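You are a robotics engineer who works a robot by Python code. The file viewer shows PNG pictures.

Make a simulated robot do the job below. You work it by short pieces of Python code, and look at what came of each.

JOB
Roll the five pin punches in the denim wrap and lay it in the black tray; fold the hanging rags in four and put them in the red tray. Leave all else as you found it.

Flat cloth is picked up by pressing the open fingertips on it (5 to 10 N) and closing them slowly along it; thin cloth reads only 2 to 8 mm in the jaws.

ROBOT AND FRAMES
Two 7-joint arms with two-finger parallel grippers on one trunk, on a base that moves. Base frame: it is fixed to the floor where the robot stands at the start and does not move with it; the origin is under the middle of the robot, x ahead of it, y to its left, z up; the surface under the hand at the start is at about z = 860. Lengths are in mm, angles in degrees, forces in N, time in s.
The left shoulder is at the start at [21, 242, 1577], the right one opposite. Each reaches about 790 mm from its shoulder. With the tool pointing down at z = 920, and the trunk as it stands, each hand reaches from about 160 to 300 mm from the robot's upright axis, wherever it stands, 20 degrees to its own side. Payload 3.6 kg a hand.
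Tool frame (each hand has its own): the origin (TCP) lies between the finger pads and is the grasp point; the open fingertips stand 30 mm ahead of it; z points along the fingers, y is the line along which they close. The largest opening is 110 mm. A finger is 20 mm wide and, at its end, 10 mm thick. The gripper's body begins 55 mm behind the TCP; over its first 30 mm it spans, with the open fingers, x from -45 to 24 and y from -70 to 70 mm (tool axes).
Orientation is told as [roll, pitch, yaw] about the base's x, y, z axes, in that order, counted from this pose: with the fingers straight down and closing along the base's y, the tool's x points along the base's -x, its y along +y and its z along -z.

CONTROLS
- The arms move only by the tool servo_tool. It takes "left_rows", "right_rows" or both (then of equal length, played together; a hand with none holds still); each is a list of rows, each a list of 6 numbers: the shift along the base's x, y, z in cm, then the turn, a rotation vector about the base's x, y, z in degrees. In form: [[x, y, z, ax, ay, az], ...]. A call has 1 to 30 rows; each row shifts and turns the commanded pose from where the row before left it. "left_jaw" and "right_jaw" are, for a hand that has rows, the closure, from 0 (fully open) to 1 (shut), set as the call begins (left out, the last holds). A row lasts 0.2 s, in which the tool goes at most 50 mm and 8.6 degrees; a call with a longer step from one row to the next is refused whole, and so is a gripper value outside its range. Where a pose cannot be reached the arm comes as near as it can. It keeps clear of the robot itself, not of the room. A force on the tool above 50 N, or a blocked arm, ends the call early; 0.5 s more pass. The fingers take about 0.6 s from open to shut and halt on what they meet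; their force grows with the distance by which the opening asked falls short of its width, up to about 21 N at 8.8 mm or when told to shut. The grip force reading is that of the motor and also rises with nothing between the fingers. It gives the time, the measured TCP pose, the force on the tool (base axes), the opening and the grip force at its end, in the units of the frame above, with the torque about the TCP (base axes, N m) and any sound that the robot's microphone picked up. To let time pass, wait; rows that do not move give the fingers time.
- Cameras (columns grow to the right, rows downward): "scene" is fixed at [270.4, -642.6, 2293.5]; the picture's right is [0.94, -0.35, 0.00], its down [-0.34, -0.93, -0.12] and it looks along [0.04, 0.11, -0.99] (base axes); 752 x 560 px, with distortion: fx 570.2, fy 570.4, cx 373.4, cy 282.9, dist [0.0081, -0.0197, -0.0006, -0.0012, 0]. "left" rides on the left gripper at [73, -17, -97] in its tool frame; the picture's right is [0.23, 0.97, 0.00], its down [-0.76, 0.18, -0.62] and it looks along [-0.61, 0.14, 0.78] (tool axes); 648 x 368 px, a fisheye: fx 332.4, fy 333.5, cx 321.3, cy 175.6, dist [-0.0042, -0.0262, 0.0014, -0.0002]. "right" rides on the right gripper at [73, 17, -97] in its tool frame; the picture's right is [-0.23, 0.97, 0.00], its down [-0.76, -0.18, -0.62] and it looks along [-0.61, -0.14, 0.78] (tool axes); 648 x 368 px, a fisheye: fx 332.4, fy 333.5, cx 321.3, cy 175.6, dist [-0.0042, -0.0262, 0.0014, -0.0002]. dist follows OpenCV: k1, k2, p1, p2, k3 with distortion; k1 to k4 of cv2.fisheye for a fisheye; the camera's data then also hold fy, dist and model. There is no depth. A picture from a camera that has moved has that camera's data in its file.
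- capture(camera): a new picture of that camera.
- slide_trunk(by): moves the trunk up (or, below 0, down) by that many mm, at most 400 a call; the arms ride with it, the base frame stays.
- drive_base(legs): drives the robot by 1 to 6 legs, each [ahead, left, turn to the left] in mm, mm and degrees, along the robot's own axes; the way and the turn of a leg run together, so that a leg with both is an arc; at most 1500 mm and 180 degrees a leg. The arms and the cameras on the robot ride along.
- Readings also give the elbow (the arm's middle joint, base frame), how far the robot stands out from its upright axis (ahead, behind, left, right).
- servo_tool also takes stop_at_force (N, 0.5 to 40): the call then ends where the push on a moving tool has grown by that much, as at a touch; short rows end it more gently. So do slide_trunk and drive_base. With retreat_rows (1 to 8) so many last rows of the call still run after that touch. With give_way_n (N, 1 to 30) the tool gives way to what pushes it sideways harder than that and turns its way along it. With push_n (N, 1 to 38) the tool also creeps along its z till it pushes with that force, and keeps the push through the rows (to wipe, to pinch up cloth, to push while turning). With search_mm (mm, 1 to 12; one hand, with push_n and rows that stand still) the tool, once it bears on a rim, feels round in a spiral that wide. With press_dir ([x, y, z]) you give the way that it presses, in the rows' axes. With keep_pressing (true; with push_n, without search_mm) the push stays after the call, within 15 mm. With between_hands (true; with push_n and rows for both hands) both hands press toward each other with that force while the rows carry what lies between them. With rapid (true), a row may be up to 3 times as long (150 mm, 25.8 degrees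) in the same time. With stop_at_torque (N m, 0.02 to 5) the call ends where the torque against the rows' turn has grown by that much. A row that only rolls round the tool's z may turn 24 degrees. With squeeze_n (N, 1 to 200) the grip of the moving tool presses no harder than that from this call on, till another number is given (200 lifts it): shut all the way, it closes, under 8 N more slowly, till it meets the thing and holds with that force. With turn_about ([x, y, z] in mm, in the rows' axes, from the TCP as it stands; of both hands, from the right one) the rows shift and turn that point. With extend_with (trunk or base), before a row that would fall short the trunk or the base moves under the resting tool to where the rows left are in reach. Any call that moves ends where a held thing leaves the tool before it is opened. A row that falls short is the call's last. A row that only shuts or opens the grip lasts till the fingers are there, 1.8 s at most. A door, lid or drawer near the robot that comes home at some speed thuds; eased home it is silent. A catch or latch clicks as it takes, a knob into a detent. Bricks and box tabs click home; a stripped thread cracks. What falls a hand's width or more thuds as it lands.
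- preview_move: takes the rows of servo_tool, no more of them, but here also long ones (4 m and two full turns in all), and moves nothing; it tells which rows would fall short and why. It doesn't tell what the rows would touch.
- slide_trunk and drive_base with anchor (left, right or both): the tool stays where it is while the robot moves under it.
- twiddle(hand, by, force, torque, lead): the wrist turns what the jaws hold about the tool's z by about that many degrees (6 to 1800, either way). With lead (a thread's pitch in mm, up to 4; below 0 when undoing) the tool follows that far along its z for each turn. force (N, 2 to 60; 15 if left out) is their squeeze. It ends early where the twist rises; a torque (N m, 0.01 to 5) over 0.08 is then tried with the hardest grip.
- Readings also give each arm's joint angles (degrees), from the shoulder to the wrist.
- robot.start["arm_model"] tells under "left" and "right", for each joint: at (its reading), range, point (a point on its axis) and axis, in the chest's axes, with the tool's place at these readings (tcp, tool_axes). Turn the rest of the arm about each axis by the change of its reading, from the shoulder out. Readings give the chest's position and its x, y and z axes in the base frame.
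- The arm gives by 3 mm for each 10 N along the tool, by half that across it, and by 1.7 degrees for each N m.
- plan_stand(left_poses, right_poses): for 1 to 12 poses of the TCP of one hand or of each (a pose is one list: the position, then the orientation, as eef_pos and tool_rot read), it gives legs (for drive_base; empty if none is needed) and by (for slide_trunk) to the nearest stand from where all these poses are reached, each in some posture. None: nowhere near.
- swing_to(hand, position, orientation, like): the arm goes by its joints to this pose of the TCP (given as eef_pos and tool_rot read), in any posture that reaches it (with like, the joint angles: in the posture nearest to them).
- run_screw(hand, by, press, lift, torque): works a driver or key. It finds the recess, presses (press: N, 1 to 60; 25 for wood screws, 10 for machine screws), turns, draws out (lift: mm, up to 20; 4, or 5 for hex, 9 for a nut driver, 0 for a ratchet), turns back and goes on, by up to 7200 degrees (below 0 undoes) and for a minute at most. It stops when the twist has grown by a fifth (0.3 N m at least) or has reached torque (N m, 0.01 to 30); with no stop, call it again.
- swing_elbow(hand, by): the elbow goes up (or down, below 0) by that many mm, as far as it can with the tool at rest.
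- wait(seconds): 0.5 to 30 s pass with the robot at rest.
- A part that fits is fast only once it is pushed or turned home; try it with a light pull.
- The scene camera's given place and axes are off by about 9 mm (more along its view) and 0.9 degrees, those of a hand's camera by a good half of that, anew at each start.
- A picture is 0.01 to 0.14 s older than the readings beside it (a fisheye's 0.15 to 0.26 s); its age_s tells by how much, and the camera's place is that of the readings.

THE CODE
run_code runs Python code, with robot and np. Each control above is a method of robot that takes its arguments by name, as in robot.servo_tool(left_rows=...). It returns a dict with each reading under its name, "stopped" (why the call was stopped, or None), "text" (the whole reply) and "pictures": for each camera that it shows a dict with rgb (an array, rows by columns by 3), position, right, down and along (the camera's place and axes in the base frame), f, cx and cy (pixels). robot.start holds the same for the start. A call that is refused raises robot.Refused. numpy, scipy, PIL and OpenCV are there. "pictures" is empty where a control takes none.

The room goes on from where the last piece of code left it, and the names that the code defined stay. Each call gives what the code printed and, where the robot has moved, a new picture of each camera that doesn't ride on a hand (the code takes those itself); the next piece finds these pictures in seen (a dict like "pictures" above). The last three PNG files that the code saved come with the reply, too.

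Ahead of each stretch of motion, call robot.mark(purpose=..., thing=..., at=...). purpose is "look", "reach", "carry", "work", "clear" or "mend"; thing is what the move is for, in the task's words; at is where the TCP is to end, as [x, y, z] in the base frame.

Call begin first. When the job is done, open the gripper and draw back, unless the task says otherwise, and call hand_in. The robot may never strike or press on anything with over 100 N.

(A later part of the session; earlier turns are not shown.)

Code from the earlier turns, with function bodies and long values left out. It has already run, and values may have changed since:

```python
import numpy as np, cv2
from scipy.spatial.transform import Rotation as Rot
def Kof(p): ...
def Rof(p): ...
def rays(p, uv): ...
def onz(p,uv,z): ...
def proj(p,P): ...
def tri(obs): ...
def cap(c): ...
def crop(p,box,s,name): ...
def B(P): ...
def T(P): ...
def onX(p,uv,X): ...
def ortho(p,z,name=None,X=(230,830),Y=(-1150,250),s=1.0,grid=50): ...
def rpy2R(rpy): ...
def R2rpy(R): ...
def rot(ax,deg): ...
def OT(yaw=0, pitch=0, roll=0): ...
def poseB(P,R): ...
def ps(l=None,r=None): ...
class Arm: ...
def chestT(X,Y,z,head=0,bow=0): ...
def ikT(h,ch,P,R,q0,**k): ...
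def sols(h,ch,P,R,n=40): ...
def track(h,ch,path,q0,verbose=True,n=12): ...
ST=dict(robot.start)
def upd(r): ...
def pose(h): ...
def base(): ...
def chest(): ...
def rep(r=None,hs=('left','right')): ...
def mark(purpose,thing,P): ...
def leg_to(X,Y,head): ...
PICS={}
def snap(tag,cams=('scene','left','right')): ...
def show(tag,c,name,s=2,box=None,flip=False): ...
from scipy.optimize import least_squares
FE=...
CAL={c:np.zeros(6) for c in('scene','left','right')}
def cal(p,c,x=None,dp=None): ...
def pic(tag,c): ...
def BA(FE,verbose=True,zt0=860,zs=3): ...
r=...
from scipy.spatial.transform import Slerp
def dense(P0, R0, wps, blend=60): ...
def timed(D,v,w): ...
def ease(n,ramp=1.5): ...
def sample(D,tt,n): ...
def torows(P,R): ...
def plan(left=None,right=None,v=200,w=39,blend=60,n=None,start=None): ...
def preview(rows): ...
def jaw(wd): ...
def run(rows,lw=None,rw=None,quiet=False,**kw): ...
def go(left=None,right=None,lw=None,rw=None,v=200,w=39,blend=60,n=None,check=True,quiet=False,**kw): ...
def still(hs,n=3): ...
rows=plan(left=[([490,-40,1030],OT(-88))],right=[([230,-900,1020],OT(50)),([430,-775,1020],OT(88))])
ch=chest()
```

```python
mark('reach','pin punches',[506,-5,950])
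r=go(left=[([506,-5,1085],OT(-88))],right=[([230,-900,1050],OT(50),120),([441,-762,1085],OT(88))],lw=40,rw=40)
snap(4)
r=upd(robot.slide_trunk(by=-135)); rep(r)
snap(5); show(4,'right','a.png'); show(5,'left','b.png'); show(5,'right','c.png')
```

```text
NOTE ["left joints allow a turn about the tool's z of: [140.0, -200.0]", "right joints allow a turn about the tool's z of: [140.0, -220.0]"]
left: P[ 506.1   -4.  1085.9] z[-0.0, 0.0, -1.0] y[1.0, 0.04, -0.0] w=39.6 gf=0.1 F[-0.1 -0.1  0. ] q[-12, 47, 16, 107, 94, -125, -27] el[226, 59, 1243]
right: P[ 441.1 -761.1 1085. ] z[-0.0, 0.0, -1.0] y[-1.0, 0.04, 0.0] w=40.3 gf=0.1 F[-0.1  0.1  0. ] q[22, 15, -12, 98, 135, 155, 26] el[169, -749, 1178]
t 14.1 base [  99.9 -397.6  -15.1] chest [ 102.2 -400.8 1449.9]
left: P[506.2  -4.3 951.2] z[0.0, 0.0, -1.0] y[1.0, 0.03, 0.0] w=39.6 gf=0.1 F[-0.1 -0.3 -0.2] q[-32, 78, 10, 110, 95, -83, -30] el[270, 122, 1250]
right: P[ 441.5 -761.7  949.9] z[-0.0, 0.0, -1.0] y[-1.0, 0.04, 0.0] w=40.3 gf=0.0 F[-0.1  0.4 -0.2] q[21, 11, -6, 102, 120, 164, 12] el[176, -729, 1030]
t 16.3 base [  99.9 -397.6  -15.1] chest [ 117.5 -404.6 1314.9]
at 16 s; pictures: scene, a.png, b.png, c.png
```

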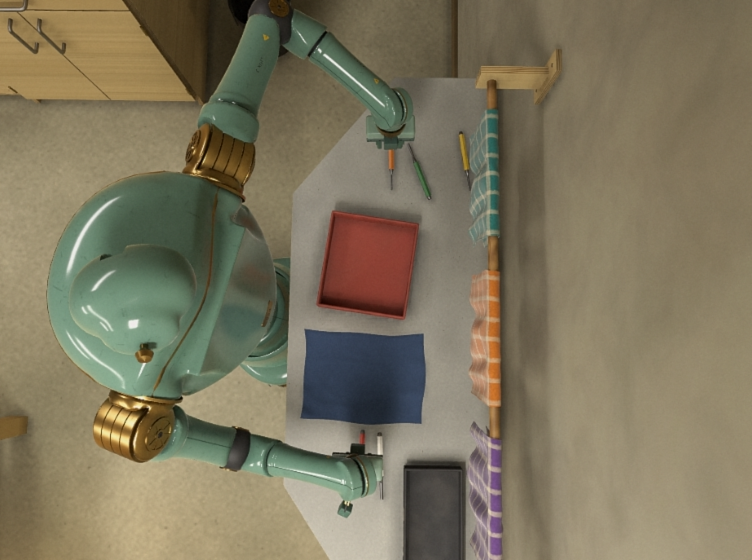

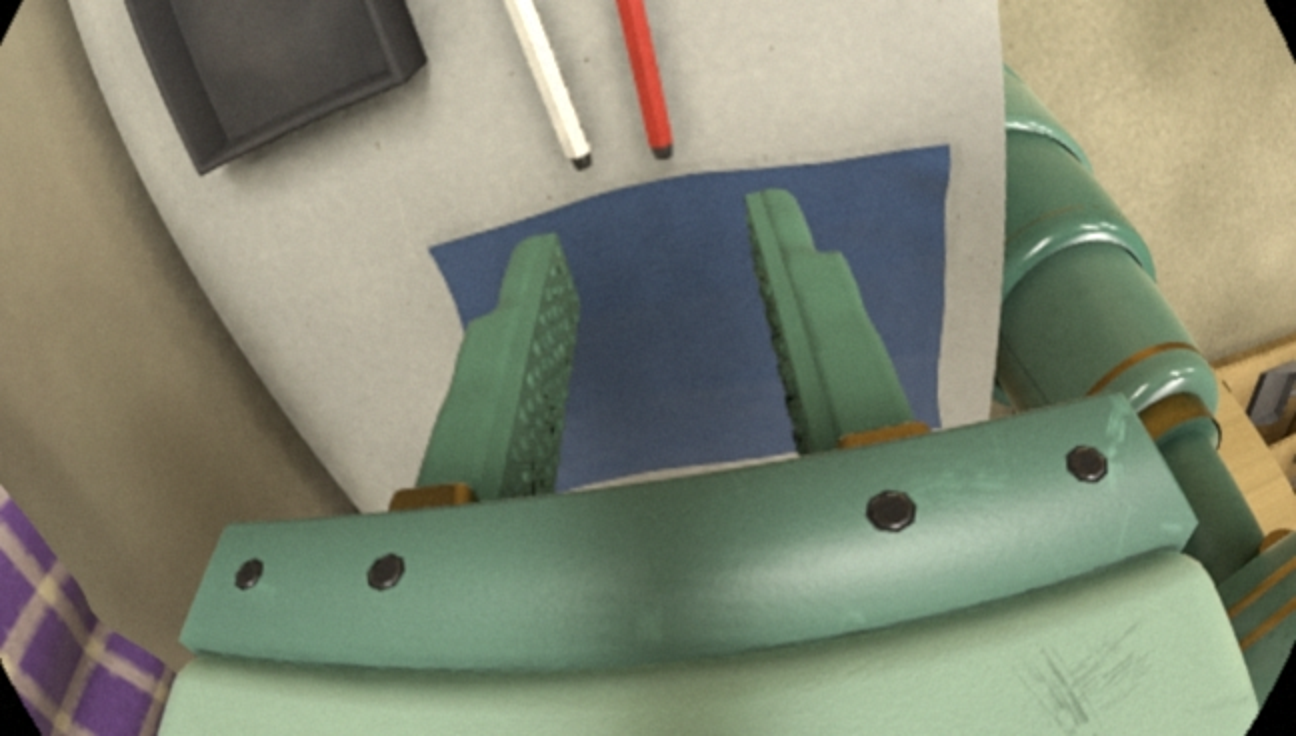

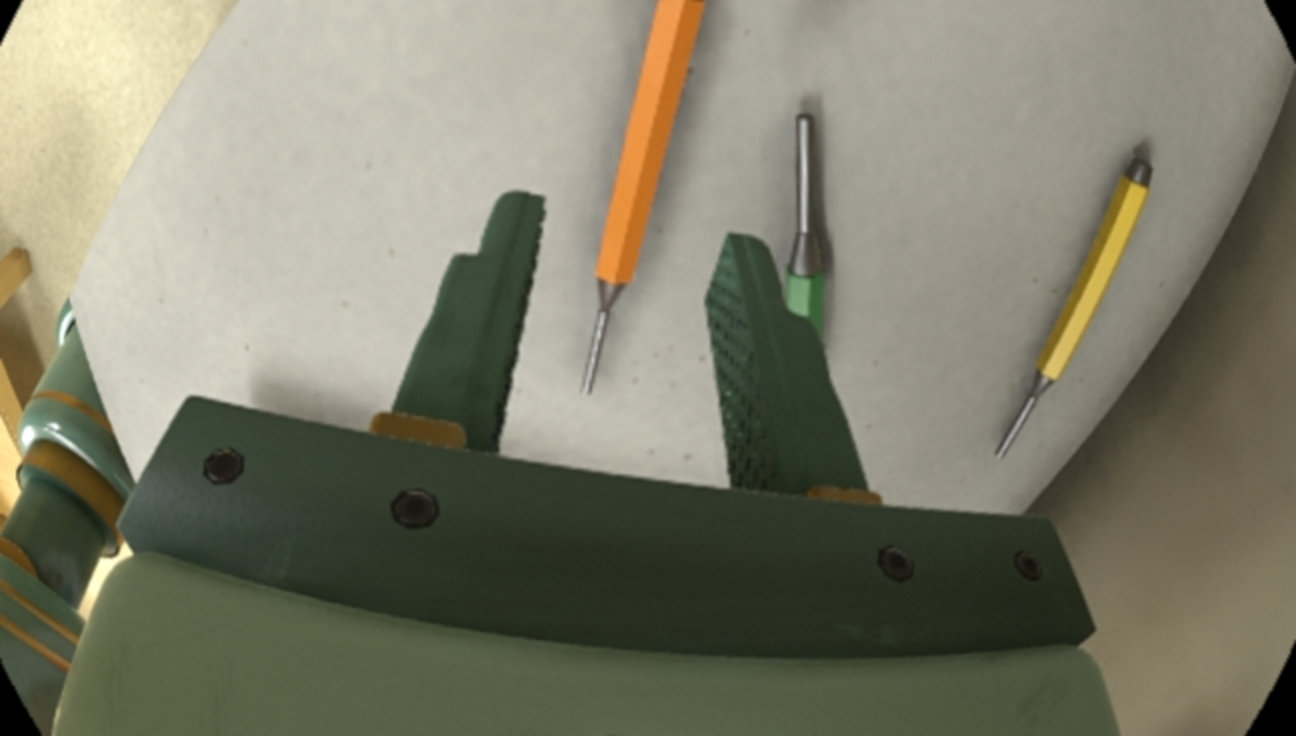

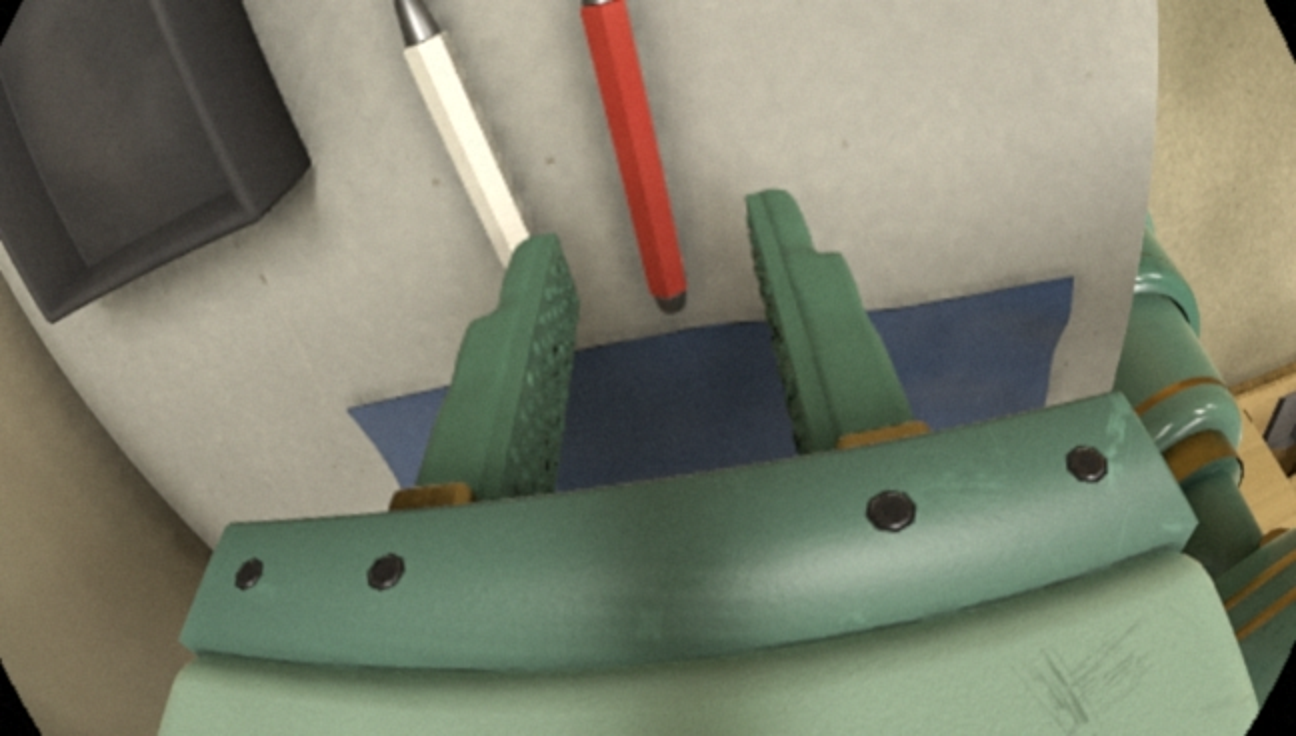

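```python
def h2(u,v): return ((u+0.5)/2-0.5,(v+0.5)/2-0.5)
FE['otip'][0].append((5,'left',h2(586,392))); FE['gtip'][0].append((5,'left',h2(804,116))); FE['ybut'][0].append((5,'left',h2(1141,160)))
FE['dFR'][0].extend([(5,'right',h2(347,409)),(4,'right',h2(428,248))]); FE['dNR'][0].extend([(5,'right',h2(1073,277)),(4,'right',h2(949,145))])
FE['dFR'][0].append((3,'left',h2(343,398))); FE['dFL'][0].append((3,'left',h2(719,390)))
FE['ytip']=([(5,'left',h2(998,457)),(3,'left',h2(1140,474)),(1,'left',h2(1070,480))],866)
FE['wtip'][0].append((3,'left',h2(77,291)))
FE['bFL']=([(5,'right',h2(52,323)),(4,'right',h2(200,176))],None)
FE['bNL']=([(5,'right',h2(257,221)),(4,'right',h2(405,87))],None)
FE['rFL'][0].append((3,'left',h2(1156,399))); FE['rFR'][0].append((3,'left',h2(810,378)))
PT=BA(FE)
def on(tag,c,uv,z,dbl=True): return T(onz(pic(tag,c),[h2(*x) if dbl else x for x in uv],z))
print('orange',on(5,'left',[(680,2),(614,283),(586,392)],864))
print('green',on(5,'left',[(804,116),(806,276)],864))
print('yellow',on(5,'left',[(1141,160),(1046,378),(998,457)],864))
print('red',on(5,'right',[(604,4),(671,303)],864))
print('white',on(5,'right',[(425,42),(513,245)],864),on(4,'right',[(583,163)],864))
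print('widths',on(5,'left',[(625,140),(671,148)],864),on(5,'right',[(614,150),(657,143)],864),on(5,'right',[(447,140),(483,124)],864))
for h in ('left','right'):
    p=pic(5,h); P,R=pose(h); wd=ST[h+'_gripper_width']
    print(h,[ (proj(p,B(P+R@[x,y,30]))[0]*2+0.5).round().tolist() for x in (10,-10) for y in (-wd/2,wd/2)])
```

```text
{'scene': [-1.18, 1.96, 1.27, 0.36, 0.4, -0.03], 'left': [4.96, 5.64, -1.4, 0.55, -0.07, -0.56], 'right': [-2.83, -0.0, 0.84, -0.09, 0.28, 0.33]} dz -2.8
[('0', 'left'), ('0', 'right'), ('1', 'left'), ('3', 'left'), ('4', 'right'), ('5', 'left'), ('5', 'right')] [[-0.3, 0.3, 1.5], [-0.5, -1.0, 1.2], [1.5, 0.3, 0.5], [-0.3, 0.8, 0.1], [0.3, -0.9, -0.8], [-0.3, -0.6, -0.5], [0.0, 1.3, -0.7]]
dNL [ 299.5 -464.6  859.2] [[-0.0, -0.2], [-0.1, -0.0]]
dNR [ 295.2 -682.5  859.4] [[-0.1, 0.2], [0.0, -0.1], [-0.0, -0.1], [-0.0, -0.0], [-0.2, 0.1]]
dFL [ 595.1 -472.1  859. ] [[-0.4, 0.0], [-0.1, -0.1], [0.1, 0.3]]
dFR [ 592.1 -692.5  859.2] [[0.2, 0.4], [0.2, 0.5], [0.3, 0.2], [-0.1, -0.1], [0.4, 0.0], [-0.2, -0.4]]
otip [ 513.8 -105.7  863.9] [[0.6, 0.3], [-0.6, -0.0], [-0.2, 0.4], [-0.3, -0.8]]
obut [507.5  51.9 863.5] [[-0.4, 0.0], [-0.1, 0.7], [-0.6, -1.1]]
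gbut [ 611.  -128.8  863.3] [[0.7, -0.4], [0.2, -1.4], [0.1, 0.6]]
gtip [554.   17.1 863.5] [[-0.2, 0.5], [0.1, -0.5], [0.2, -0.0]]
ybut [687.4  51.3 862.4] [[-1.1, 0.4], [1.0, 0.9], [0.2, -1.5], [0.2, 0.7]]
tFL [517.7 202.4 857.5] [[0.8, -1.3], [-0.2, -0.8]]
tNR [ 257.  -841.7  856.9] [[-0.1, -0.5], [-0.4, 0.1]]
tNL [ 258.1 -114.5  857. ] [[-0.5, 0.1], [0.0, 0.3]]
wtip [ 496.1 -871.8  863.6] [[0.3, 0.2], [-0.2, -0.1], [0.1, 0.1], [0.3, -0.3]]
rNR [ 332.4 -407.7  906.9] [[0.1, 0.2], [0.1, -0.1]]
rNL [ 366.  -172.7  906.9] [[0.4, 0.2], [0.2, -0.2]]
rFL [ 580.  -201.9  905.2] [[-0.4, 0.1], [0.2, 0.2], [0.2, -0.0], [-0.2, 0.1]]
rFR [ 546.2 -436.8  906.8] [[-0.1, -0.8], [-0.2, 0.4], [-0.1, -0.3]]
bNR [  561.3 -1100.    885.5] [[0.1, -0.1], [-0.1, 0.1]]
teal [ 675.1  -59.9 1105.9] [[-0.2, 0.3], [-0.2, -0.5]]
ytip [ 714.  -104.2  861.5] [[-0.4, 0.1], [0.6, 1.0], [0.3, 0.4]]
bFL [ 687.8 -792.3  891.5] [[-0.4, -0.3], [0.4, 0.5]]
bNL [ 549.8 -791.6  895.9] [[0.4, 0.4], [-0.6, -0.8]]
orange [[ 508.9   40.1  864. ]
 [ 513.4  -55.2  864. ]
 [ 514.3 -106.1  864. ]]
green [[554.   17.7 864. ]
 [575.9 -35.5 864. ]]
yellow [[ 685.7   52.4  864. ]
 [ 705.2  -51.7  864. ]
 [ 712.2 -101.7  864. ]]
red [[ 443.2 -811.1  864. ]
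 [ 449.5 -711.8  864. ]]
white [[ 494.1 -816.9  864. ]
 [ 492.6 -746.7  864. ]] [[ 489.3 -716.6  864. ]]
widths [[504.6  -4.6 864. ]
 [518.6  -3.6 864. ]] [[ 452.6 -768.6  864. ]
 [ 440.  -767.5  864. ]] [[ 499.2 -786.5  864. ]
 [ 486.8 -787.6  864. ]]
left [[547.0, 174.0], [726.0, 210.0], [535.0, 253.0], [701.0, 284.0]]
right [[562.0, 238.0], [745.0, 201.0], [586.0, 311.0], [757.0, 279.0]]
at 16 s; pictures: none, as the robot has not moved
```

```python
def touch(h,d=16,f=3,step=2.0,back=0,**kw):
    n=int(np.ceil(d/step)); rows=[[0,0,-step/10,0,0,0]]*n
    if back: rows=rows+[[0,0,back/10,0,0,0]]; kw['retreat_rows']=1
    r=upd(robot.servo_tool(**{h+'_rows':rows},stop_at_force=f,**kw)); rep(r,(h,)); return r
mark('reach','pin punches',[511,-4,889])
go(left=[([511.5,-4,925],OT(-88)),([511.5,-4,896],OT(-88))],right=[([446.3,-762,925],OT(86.5)),([446.3,-762,896],OT(86.5))],v=120)
r=touch('left',back=1.5); print(r['text'][:600])
r=touch('right',back=1.5)
snap(6); show(6,'left','a.png'); show(6,'right','b.png')
```

```text
NOTE ["left joints allow a turn about the tool's z of: [130.0, -200.0]", "right joints allow a turn about the tool's z of: [30.0, -220.0]"]
left: P[512.1  -4.6 895.7] z[-0.0, 0.0, -1.0] y[1.0, 0.03, 0.0] w=39.6 gf=0.2 F[ 0.1  0.  -0.3] q[-14, 70, -9, 102, 88, -82, -34] el[271, 107, 1201]
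right: P[ 446.5 -761.7  895.6] z[-0.0, -0.0, -1.0] y[-1.0, 0.06, 0.0] w=40.3 gf=0.1 F[-0.2 -0.1  0.1] q[18, -2, 5, 94, 123, 140, 19] el[182, -665, 1021]
t 17.7 base [  99.9 -397.6  -15.1] chest [ 117.8 -404.9 1314.9]
left: P[511.4  -4.2 888.8] z[-0.0, 0.0, -1.0] y[1.0, 0.03, 0.0] w=39.6 gf=0.1 F[-0.2  0.2 -0.4] q[-13, 69, -10, 101, 87, -82, -35] el[270, 105, 1196]
t 19.8 base [ 100.  -397.6  -15.1] chest [ 117.9 -404.7 1314.9]
t: 19.8
left_eef_pos: [475.9, -187.2, 888.8]
left_tool_rot: [0.0, 0.1, -109.2]
left_force: [-0.1, 0.3, -0.4]
left_torque: [-0.04, 0.0, 0.0]
left_gripper_width: 39.6
left_finger_force: 0.1
left_joint angles: [-13.2, 69.3, -10.0, 101.1, 86.6, -81.5, -34.8]
left_elbow: [289.2, 1.0, 1195.9]
right_eef_pos: [144.1, -870.9, 895.7]
right_tool_rot: [0.2, 0.1, 65.7]
right_force: [-0.1, 0.1, 0.0]
right_torque: [-0.03, -0.02, 0.01]
right_gripper_width: 40.3
right_finger_force: 0.0
right_joint angles: [18.4, -1.8, 5.0, 93.9, 122.6, 140.1, 18.9]
right_elbow: [-68.0, -686.0, 1020.9]
left joints allow a turn 
right: P[ 446.4 -761.2  889.8] z[-0.0, -0.0, -1.0] y[-1.0, 0.06, 0.0] w=40.3 gf=0.1 F[0. 0. 0.] q[18, -3, 6, 93, 123, 138, 20] el[183, -660, 1021]
t 22.3 base [  99.9 -397.6  -15.1] chest [ 117.9 -404.7 1314.9]
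at 22 s; pictures: scene, a.png, b.png
```

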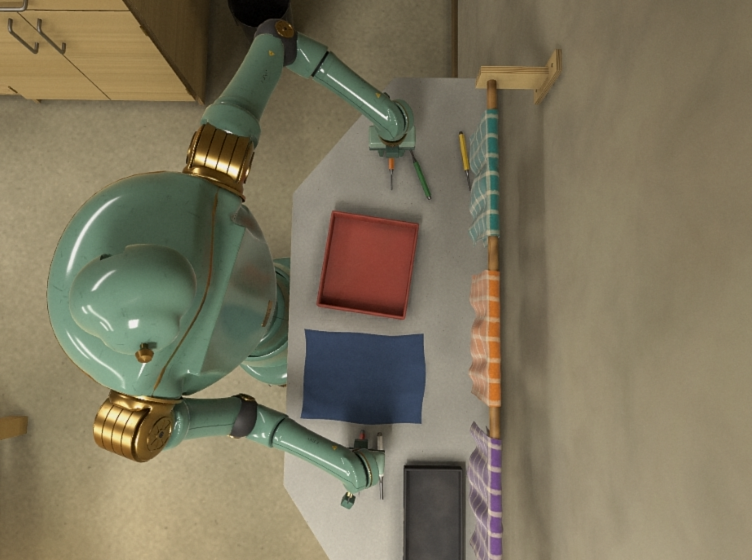

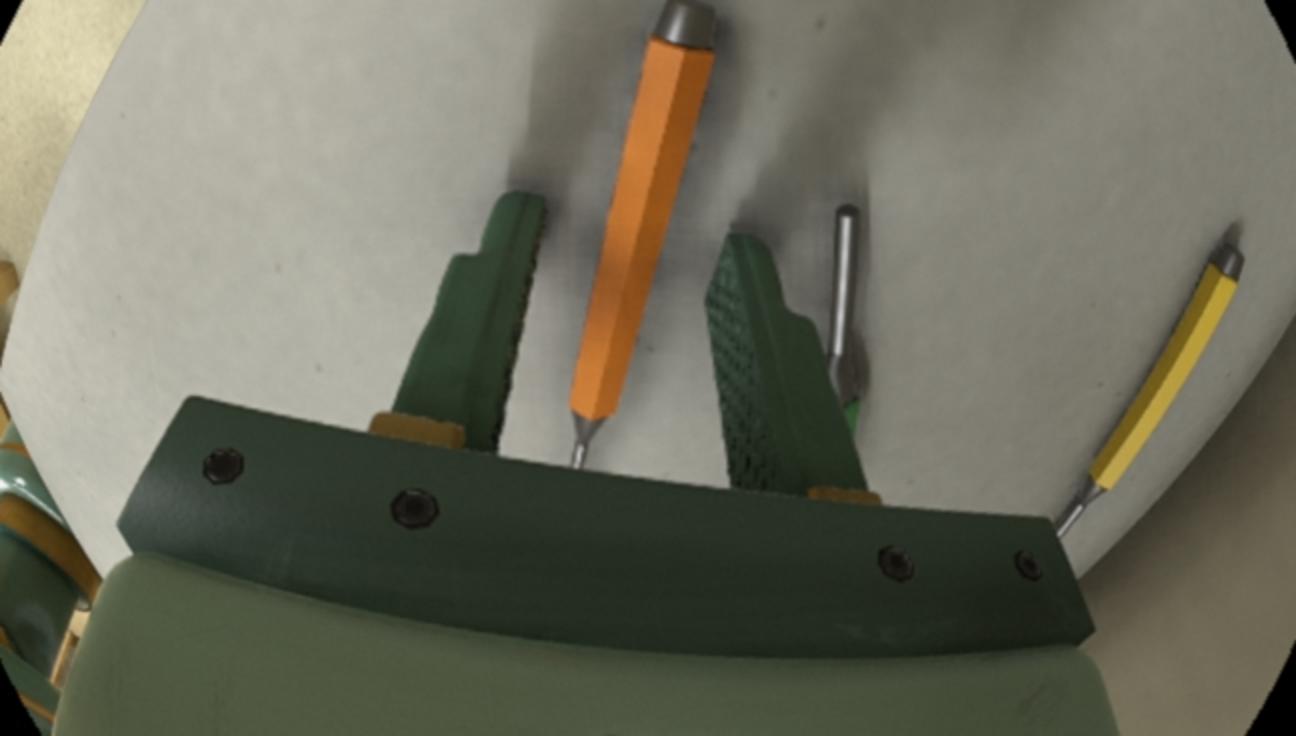

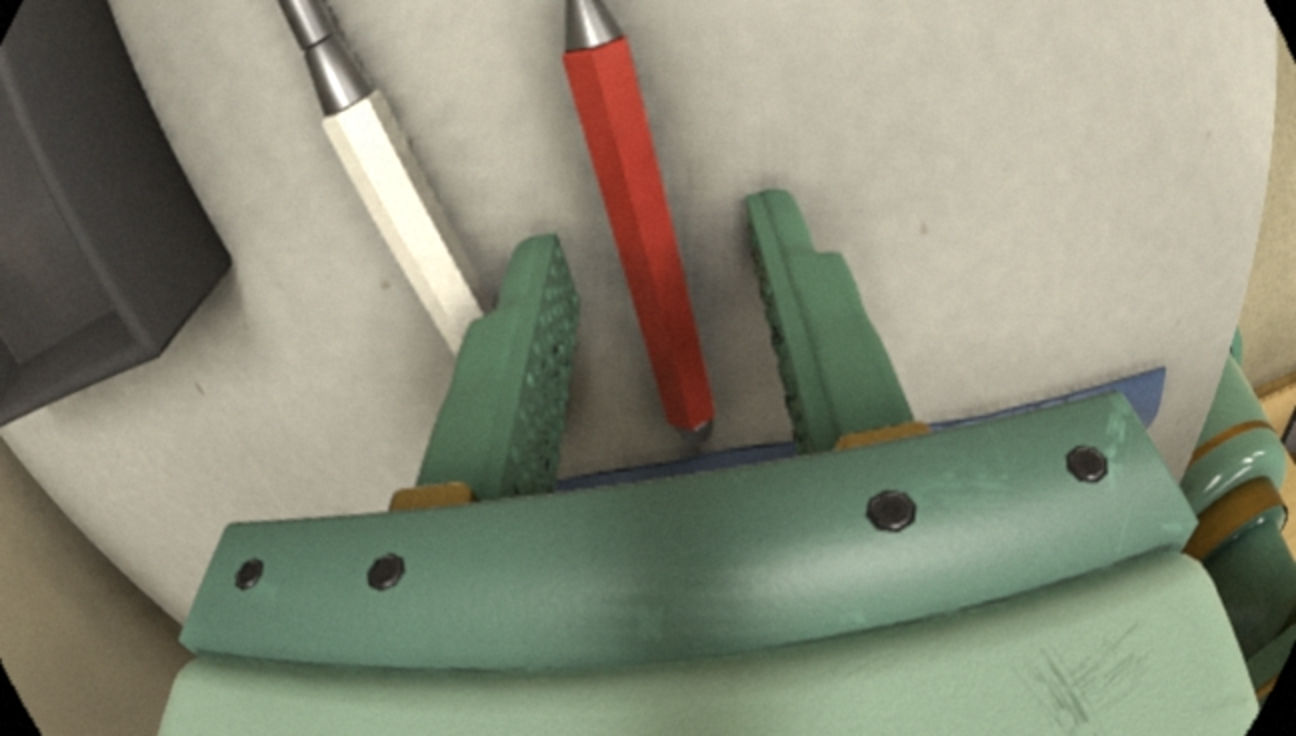

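```python
_oldrun=run
def run(rows,lw=None,rw=None,quiet=False,**kw):
    n=len(next(iter(rows.values()))); k=int(np.ceil(n/30)); r=None
    for i in range(k):
        a,b=round(i*n/k),round((i+1)*n/k); args={h+'_rows':x[a:b] for h,x in rows.items()}
        if lw is not None: args['left_jaw']=jaw(lw)
        if rw is not None: args['right_jaw']=jaw(rw)
        r=upd(robot.servo_tool(**args,**kw))
        extra=[l for l in r['text'].split('\n') if not any(l.startswith(s) for s in ('t:','left_','right_','trunk travel','robot x','stands out','chest ','left joints allow','right joints allow'))]
        if extra: print('NOTE',extra)
        if r['stopped']: break
    if not quiet: rep(r,tuple(rows))
    return r
print([l for l in r['text'].split('\n')][-8:])
mark('reach','pin punches',[511,-4,889])
run(still(('left','right'),2),lw=0,rw=0)
mark('carry','pin punches',[498,-562,900])
rows=plan(left=[([511,-4,985],OT(-88),70),([498,-562,975],OT(-91.3),70),([498,-562,905],OT(-91.3))],right=[([446,-762,915],OT(86.5)),([460,-765,935],OT(88.7))])
print(len(rows['left']),preview(rows))
```

```text
['right_elbow: [-66.1, -682.0, 1021.0]', "right joints allow a turn about the tool's z of: [30.0, -220.0]", 'a touch in row 6; it went on from row 9', 'trunk travel left (down, up): [-429.0, 334.0]', 'robot x, y, heading: [-49.2, -407.0, -36.1]', 'stands out: [490.0, 320.0, 600.0, 360.0]', 'chest position: [-35.0, -420.1, 1314.9]', 'chest axes: [[0.8077, -0.5868, -0.0574], [0.5877, 0.8091, -0.0002], [0.0466, -0.0336, 0.9984]]']
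left: P[511.9  -4.1 888.5] z[-0.0, 0.0, -1.0] y[1.0, 0.03, 0.0] w=13.2 gf=20.2 F[ 0.1  0.1 -0.5] q[-13, 69, -10, 101, 87, -82, -35] el[269, 104, 1195]
right: P[ 446.8 -761.2  889.5] z[-0.0, -0.0, -1.0] y[-1.0, 0.06, 0.0] w=13.2 gf=21.1 F[-0.5  0.1 -0.2] q[18, -3, 6, 93, 123, 138, 20] el[183, -660, 1021]
t 23.1 base [  99.9 -397.6  -15.1] chest [ 117.9 -404.7 1314.9]
19 every row is in reach
at 23 s; pictures: scene
```

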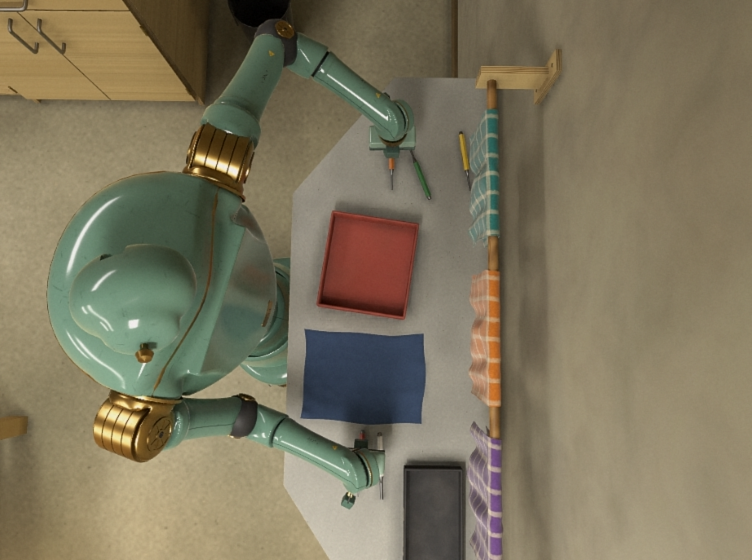

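```python
r=run(rows)
snap(7)
r=go(left=[([498,-562,894],OT(-91.3))],v=60,quiet=True)
r=touch('left',d=6,f=2,step=1.5); print([l for l in r['text'].split('\n') if 'touch' in l or 'stop' in l])
snap(8); show(8,'left','a.png'); show(8,'right','b.png')
```

```text
left: P[ 497.8 -562.3  906.1] z[0.01, -0.0, -1.0] y[1.0, -0.02, 0.01] w=13.2 gf=20.9 F[ 0.1  0.3 -1.2] q[48, -5, -65, 67, 75, -114, 21] el[404, -287, 1104]
right: P[ 459.5 -765.9  934.8] z[-0.0, 0.0, -1.0] y[-1.0, 0.03, 0.0] w=13.2 gf=20.7 F[-0.3  0.3 -1.1] q[22, 4, 0, 96, 119, 154, 12] el[195, -697, 1030]
t 28.0 base [  99.9 -397.6  -15.1] chest [ 118.  -405.4 1315. ]
STOPPED: stopped in row 4 (left hand): the force on the tool changed by as much as was asked; the commanded pose now lies on the row's line, as far along as the tool got
left: P[ 498.4 -562.1  890.9] z[-0.01, -0.0, -1.0] y[1.0, -0.02, -0.01] w=13.2 gf=21.3 F[ 0.3 -0.1 -1. ] q[48, -6, -65, 64, 73, -110, 18] el[401, -290, 1102]
t 30.3 base [  99.9 -397.6  -15.1] chest [ 118.  -405.4 1315. ]
["stopped in row 4 (left hand): the force on the tool changed by as much as was asked; the commanded pose now lies on the row's line, as far along as the tool got"]
at 30 s; pictures: scene, a.png, b.png
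```

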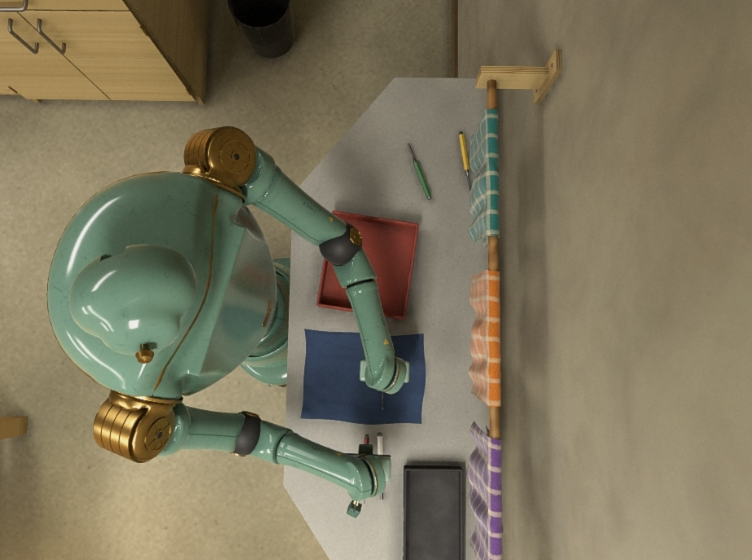

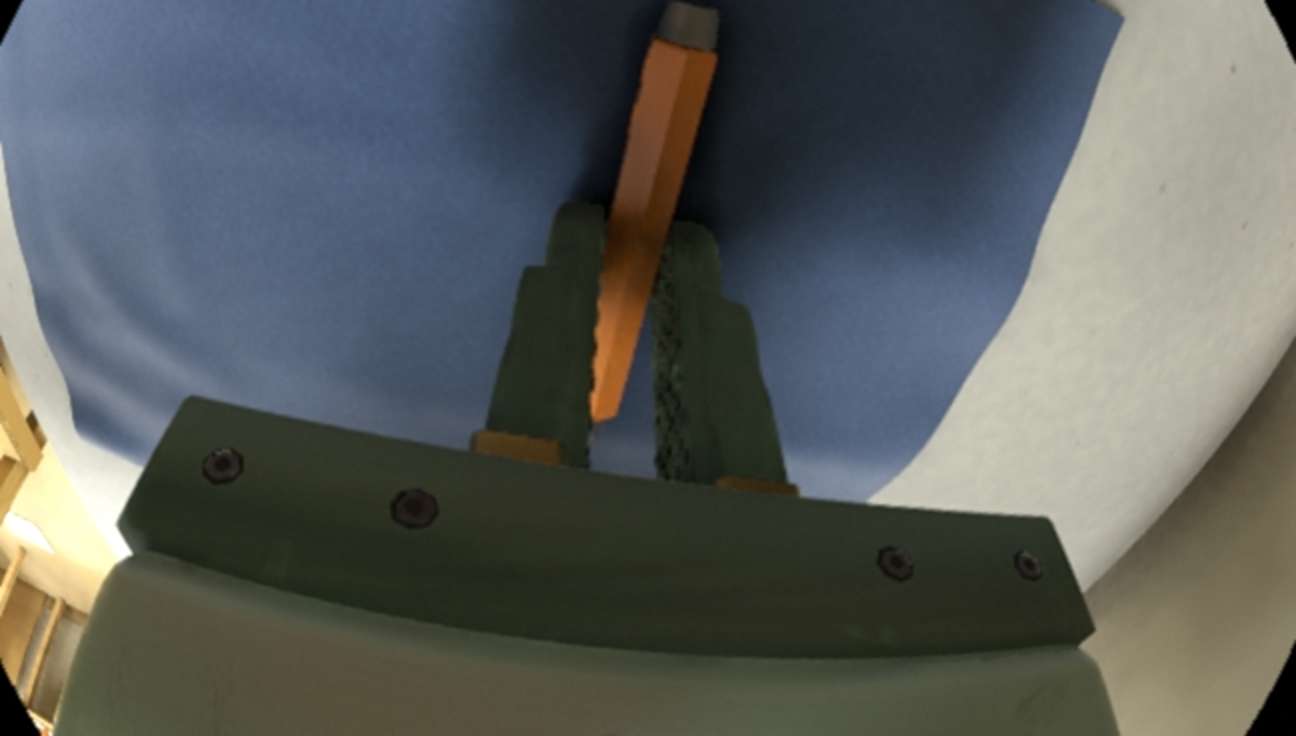

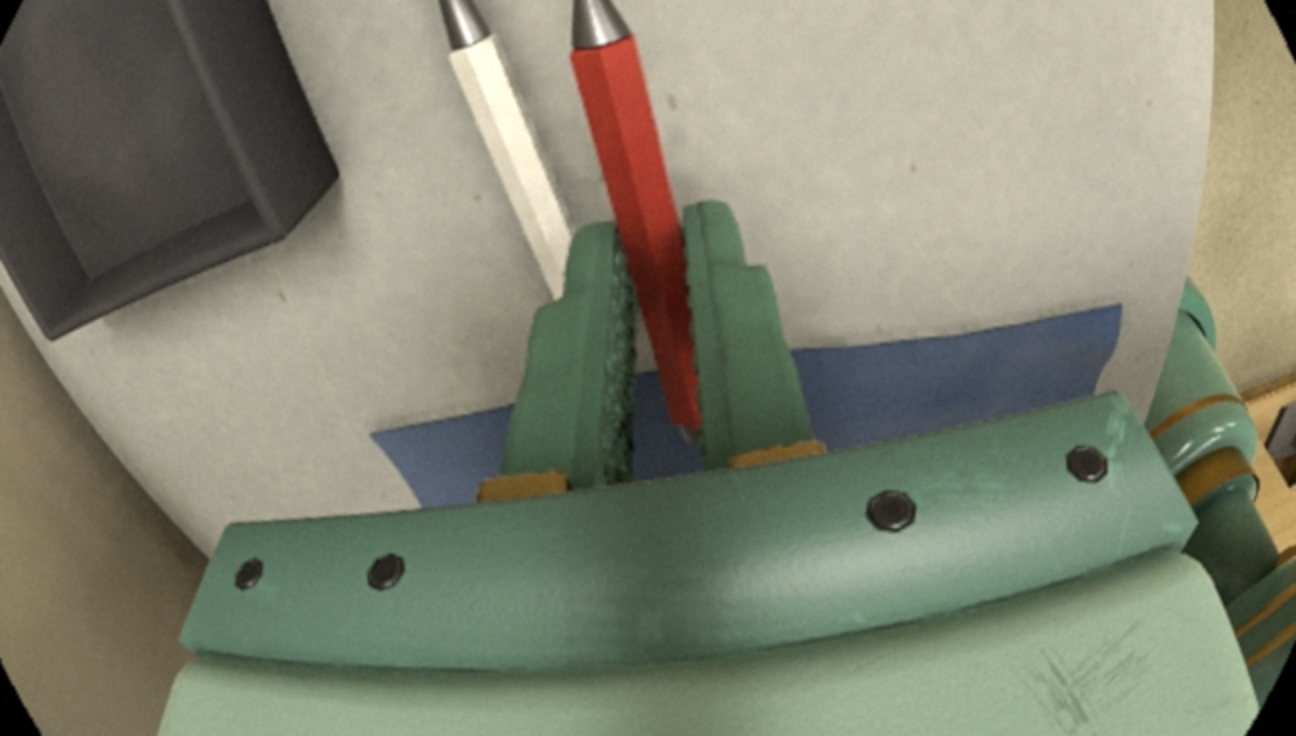

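```python
print('skirting foot',T(onz(pic(0,'scene'),[(452,10),(452,70)],0)), 'top',T(onz(pic(0,'scene'),[(457.5,10),(457.5,70)],80)))
mark('clear','pin punches',[498,-562,891])
run(still(('left',),2),lw=32,quiet=True)
mark('reach','pin punches',[593,-77,925])
rows=plan(left=[([498,-562,975],OT(-91),50),([520,-130,975],OT(-72),90),([592.8,-77,925],OT(-68.2))],
          right=[([460,-765,945],OT(88.7),30),([469.4,-561,935],OT(88.7),30),([469.4,-561,912],OT(88.7))],n=16)
# the right hand starts a little after the left has left
rr=plan(right=[([469.4,-561,940],OT(88.7),25),([469.4,-561,912],OT(88.7))],n=10)['right']
rows['right']=[[0]*6]*6+rr
print(preview(rows)); r=run(rows)
snap(9); show(9,'left','a.png'); show(9,'right','b.png')
```

```text
skirting foot [[783.  922.2   0. ]
 [782.1 654.2   0. ]] top [[795.1 872.6  80. ]
 [794.  613.9  80. ]]
every row is in reach
left: P[593.6 -76.  925.7] z[0.0, -0.0, -1.0] y[0.93, 0.37, 0.0] w=32.0 gf=0.1 F[-0.1  0.2 -0.2] q[20, 59, -28, 94, 92, -102, -4] el[338, 56, 1158]
right: P[ 469.7 -560.4  912.2] z[-0.0, 0.0, -1.0] y[-1.0, 0.03, 0.0] w=13.2 gf=21.1 F[-0.   0.1 -0.9] q[20, -7, -27, 93, 125, 144, 48] el[197, -626, 1027]
t 35.3 base [  99.9 -397.6  -15.1] chest [ 117.9 -405.  1315.3]
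at 35 s; pictures: scene, a.png, b.png
```

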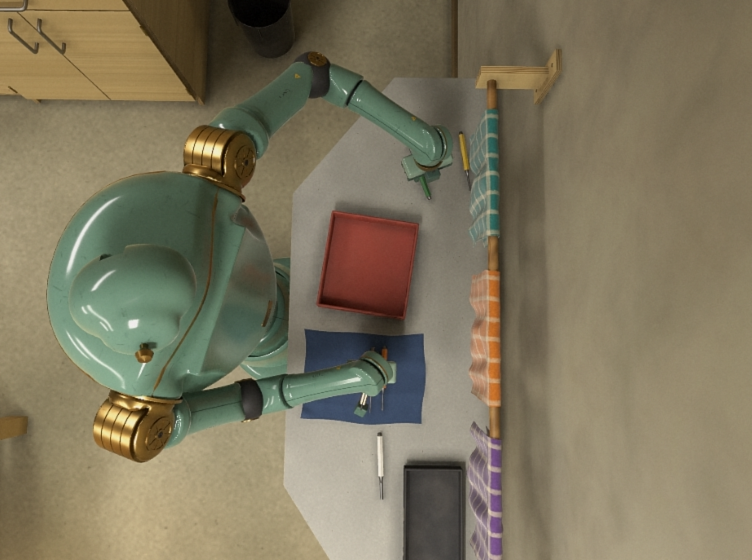

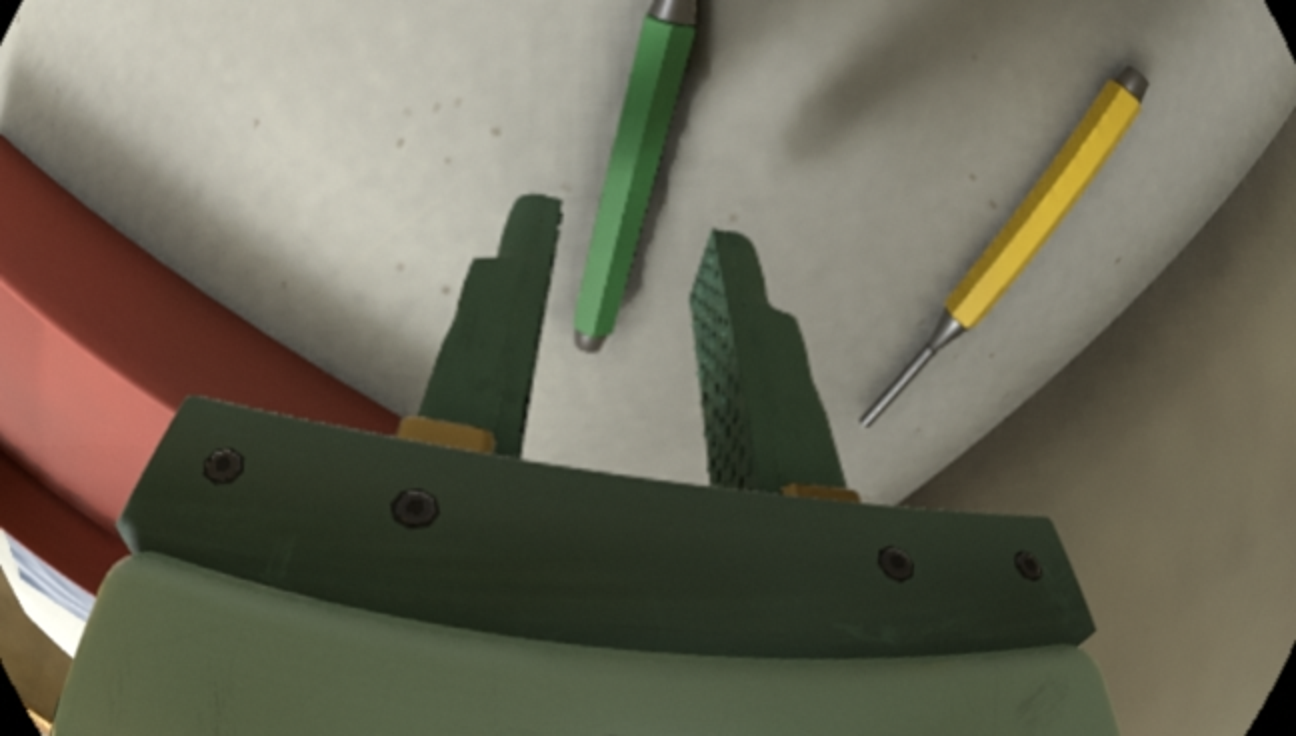

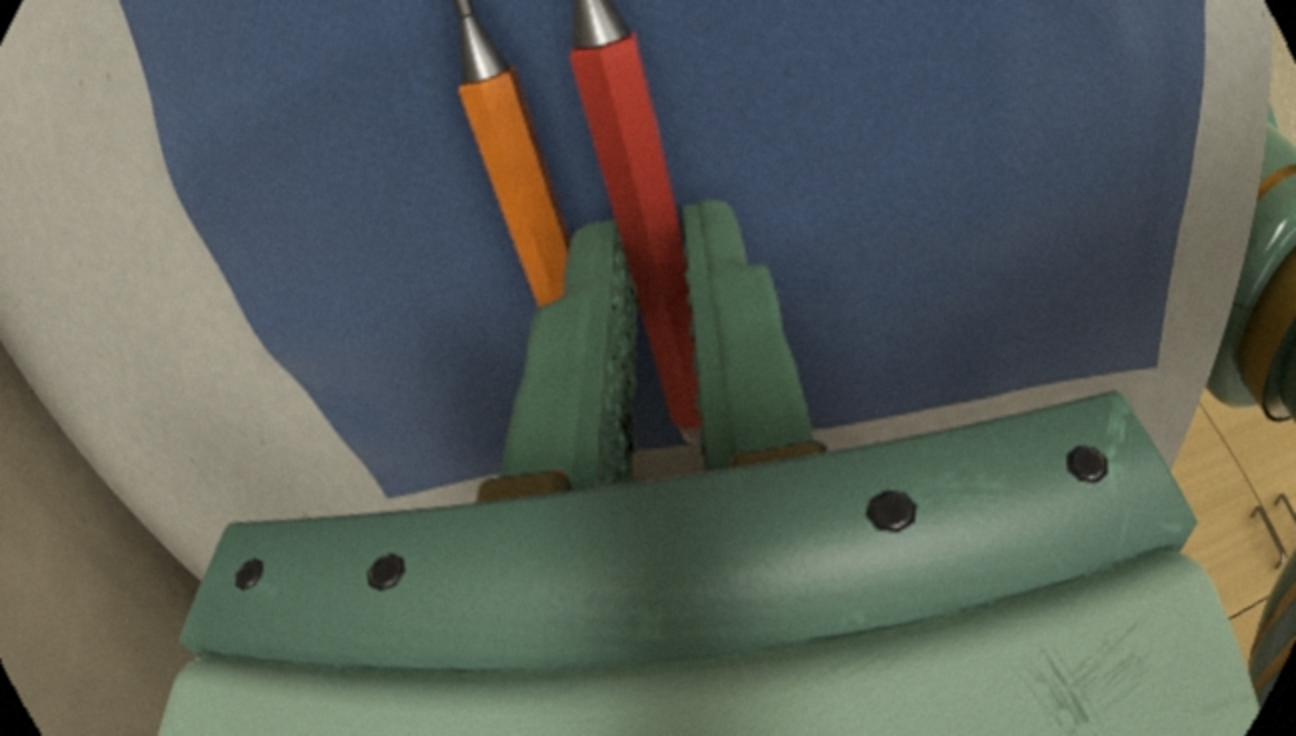

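```python
print('orange',on(9,'right',[(487,78),(520,170),(551,255)],866.5))
zz=pose('right')[0][2]-889.5+865
print('red held',on(9,'right',[(604,43),(638,170)],zz), pose('right')[0])
print('green',on(9,'left',[(672,20),(594,330)],864), pose('left')[0])
print('orange at 6',on(6,'left',[(683,42),(593,413)],864), 'orange at 8',on(8,'left',[(684,46),(604,418)],866.5))
print('yellow',on(9,'left',[(1130,82),(958,313),(864,425)],864))
print('denim',on(9,'right',[(388,497),(1159,366),(175,190),(270,350)],860))
# gripper bar extent
p=PICS[9,'left']; P,R=pose('left')
for uv in [(190,397),(1048,518),(119,525),(1094,630)]:
    v=R.T@T(rays(p,[h2(*uv)])[0]); o=R.T@(T(p['position'])-P); print(uv,o+v*(-55-o[2])/v[2], o+v*(14-o[0])/v[0])
```

```text
orange [[ 497.4 -606.5  866.5]
 [ 497.6 -583.   866.5]
 [ 497.9 -559.1  866.5]]
red held [[ 468.1 -610.7  887.7]
 [ 468.7 -584.3  887.7]] [ 469.7 -560.4  912.2]
green [[ 578.4  -35.2  864. ]
 [ 613.4 -124.3  864. ]] [593.6 -76.  925.7]
orange at 6 [[511.   41.1 864. ]
 [515.  -56.3 864. ]] orange at 8 [[ 500.7 -517.5  866.5]
 [ 502.1 -615.1  866.5]]
yellow [[ 691.5   44.   864. ]
 [ 706.2  -51.3  864. ]
 [ 716.4 -105.5  864. ]]
denim [[ 595.9 -474.6  860. ]
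 [ 297.8 -463.6  860. ]
 [ 601.5 -610.5  860. ]
 [ 601.2 -549.2  860. ]]
(190, 397) [ 24.9 -55.2 -55. ] [ 14.  -63.4 -45.6]
(1048, 518) [ 27.5  42.9 -55. ] [ 14.   61.1 -42.8]
(119, 525) [ -8.6 -79.9 -55. ] [ 14.  -63.1 -66.4]
(1094, 630) [ -2.9  84.  -55. ] [ 14.   61.2 -64.2]
at 35 s; pictures: none, as the robot has not moved
```

```python
mark('carry','pin punches',[469.6,-561,892])
go(left=[([591.7,-77,889.2],OT(-68.4))],right=[([469.6,-561,892],OT(89))],v=70)
run(still(('left','right'),2),lw=0,rw=19.5)
mark('carry','pin punches',[484,-597,915])
rl=plan(left=[([585,-77,935],OT(-68.4),25),([530,-120,980],OT(-75),50),([484,-597,972],OT(-91),60),([484,-597,915],OT(-91))],n=18)['left']
rr=plan(right=[([469.6,-561,940],OT(89),25),([493,-770,945],OT(92.3),25),([493,-770,915],OT(92.3))],n=12)['right']
rows={'left':rl,'right':rr+[[0]*6]*6}
print(preview(rows))
a={h:x[:4] for h,x in rows.items()}; b={h:x[4:] for h,x in rows.items()}
r=run(rows)
snap(10); show(10,'left','a.png'); show(10,'right','b.png')
```

```text
left: P[591.3 -77.4 888.6] z[0.0, 0.0, -1.0] y[0.93, 0.37, 0.0] w=32.0 gf=0.0 F[ 0.  -0.3 -0.2] q[19, 56, -29, 90, 86, -97, -8] el[335, 45, 1140]
right: P[ 469.6 -561.6  891.6] z[0.0, -0.01, -1.0] y[-1.0, 0.01, -0.0] w=13.2 gf=20.7 F[-0.3  0.1 -1.1] q[18, -8, -26, 90, 128, 136, 51] el[191, -620, 1025]
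t 36.6 base [  99.9 -397.6  -15.1] chest [ 117.9 -404.9 1315.3]
left: P[591.8 -77.5 889.1] z[-0.0, 0.01, -1.0] y[0.93, 0.37, 0.0] w=13.2 gf=21.3 F[-1.4  0.2  2.6] q[19, 56, -29, 90, 86, -98, -8] el[336, 45, 1140]
right: P[ 468.8 -561.7  891.4] z[0.0, -0.01, -1.0] y[-1.0, 0.01, -0.0] w=19.1 gf=0.1 F[-0.1  0.2  0. ] q[18, -8, -26, 90, 128, 136, 51] el[190, -619, 1024]
t 37.4 base [  99.9 -397.6  -15.1] chest [ 117.8 -405.1 1315.3]
every row is in reach
left: P[ 484.2 -597.6  915.1] z[0.0, -0.01, -1.0] y[1.0, -0.02, 0.0] w=13.2 gf=20.9 F[-0.2  0.2 -1.3] q[50, -11, -65, 61, 74, -112, 22] el[396, -320, 1116]
right: P[ 493.6 -769.4  915.1] z[0.0, 0.0, -1.0] y[-1.0, -0.04, -0.0] w=19.1 gf=0.0 F[ 0.   0.2 -0.1] q[28, 9, -8, 84, 140, 138, 28] el[212, -726, 1045]
t 41.5 base [  99.9 -397.6  -15.1] chest [ 118.1 -405.6 1314.5]
at 41 s; pictures: scene, a.png, b.png
```

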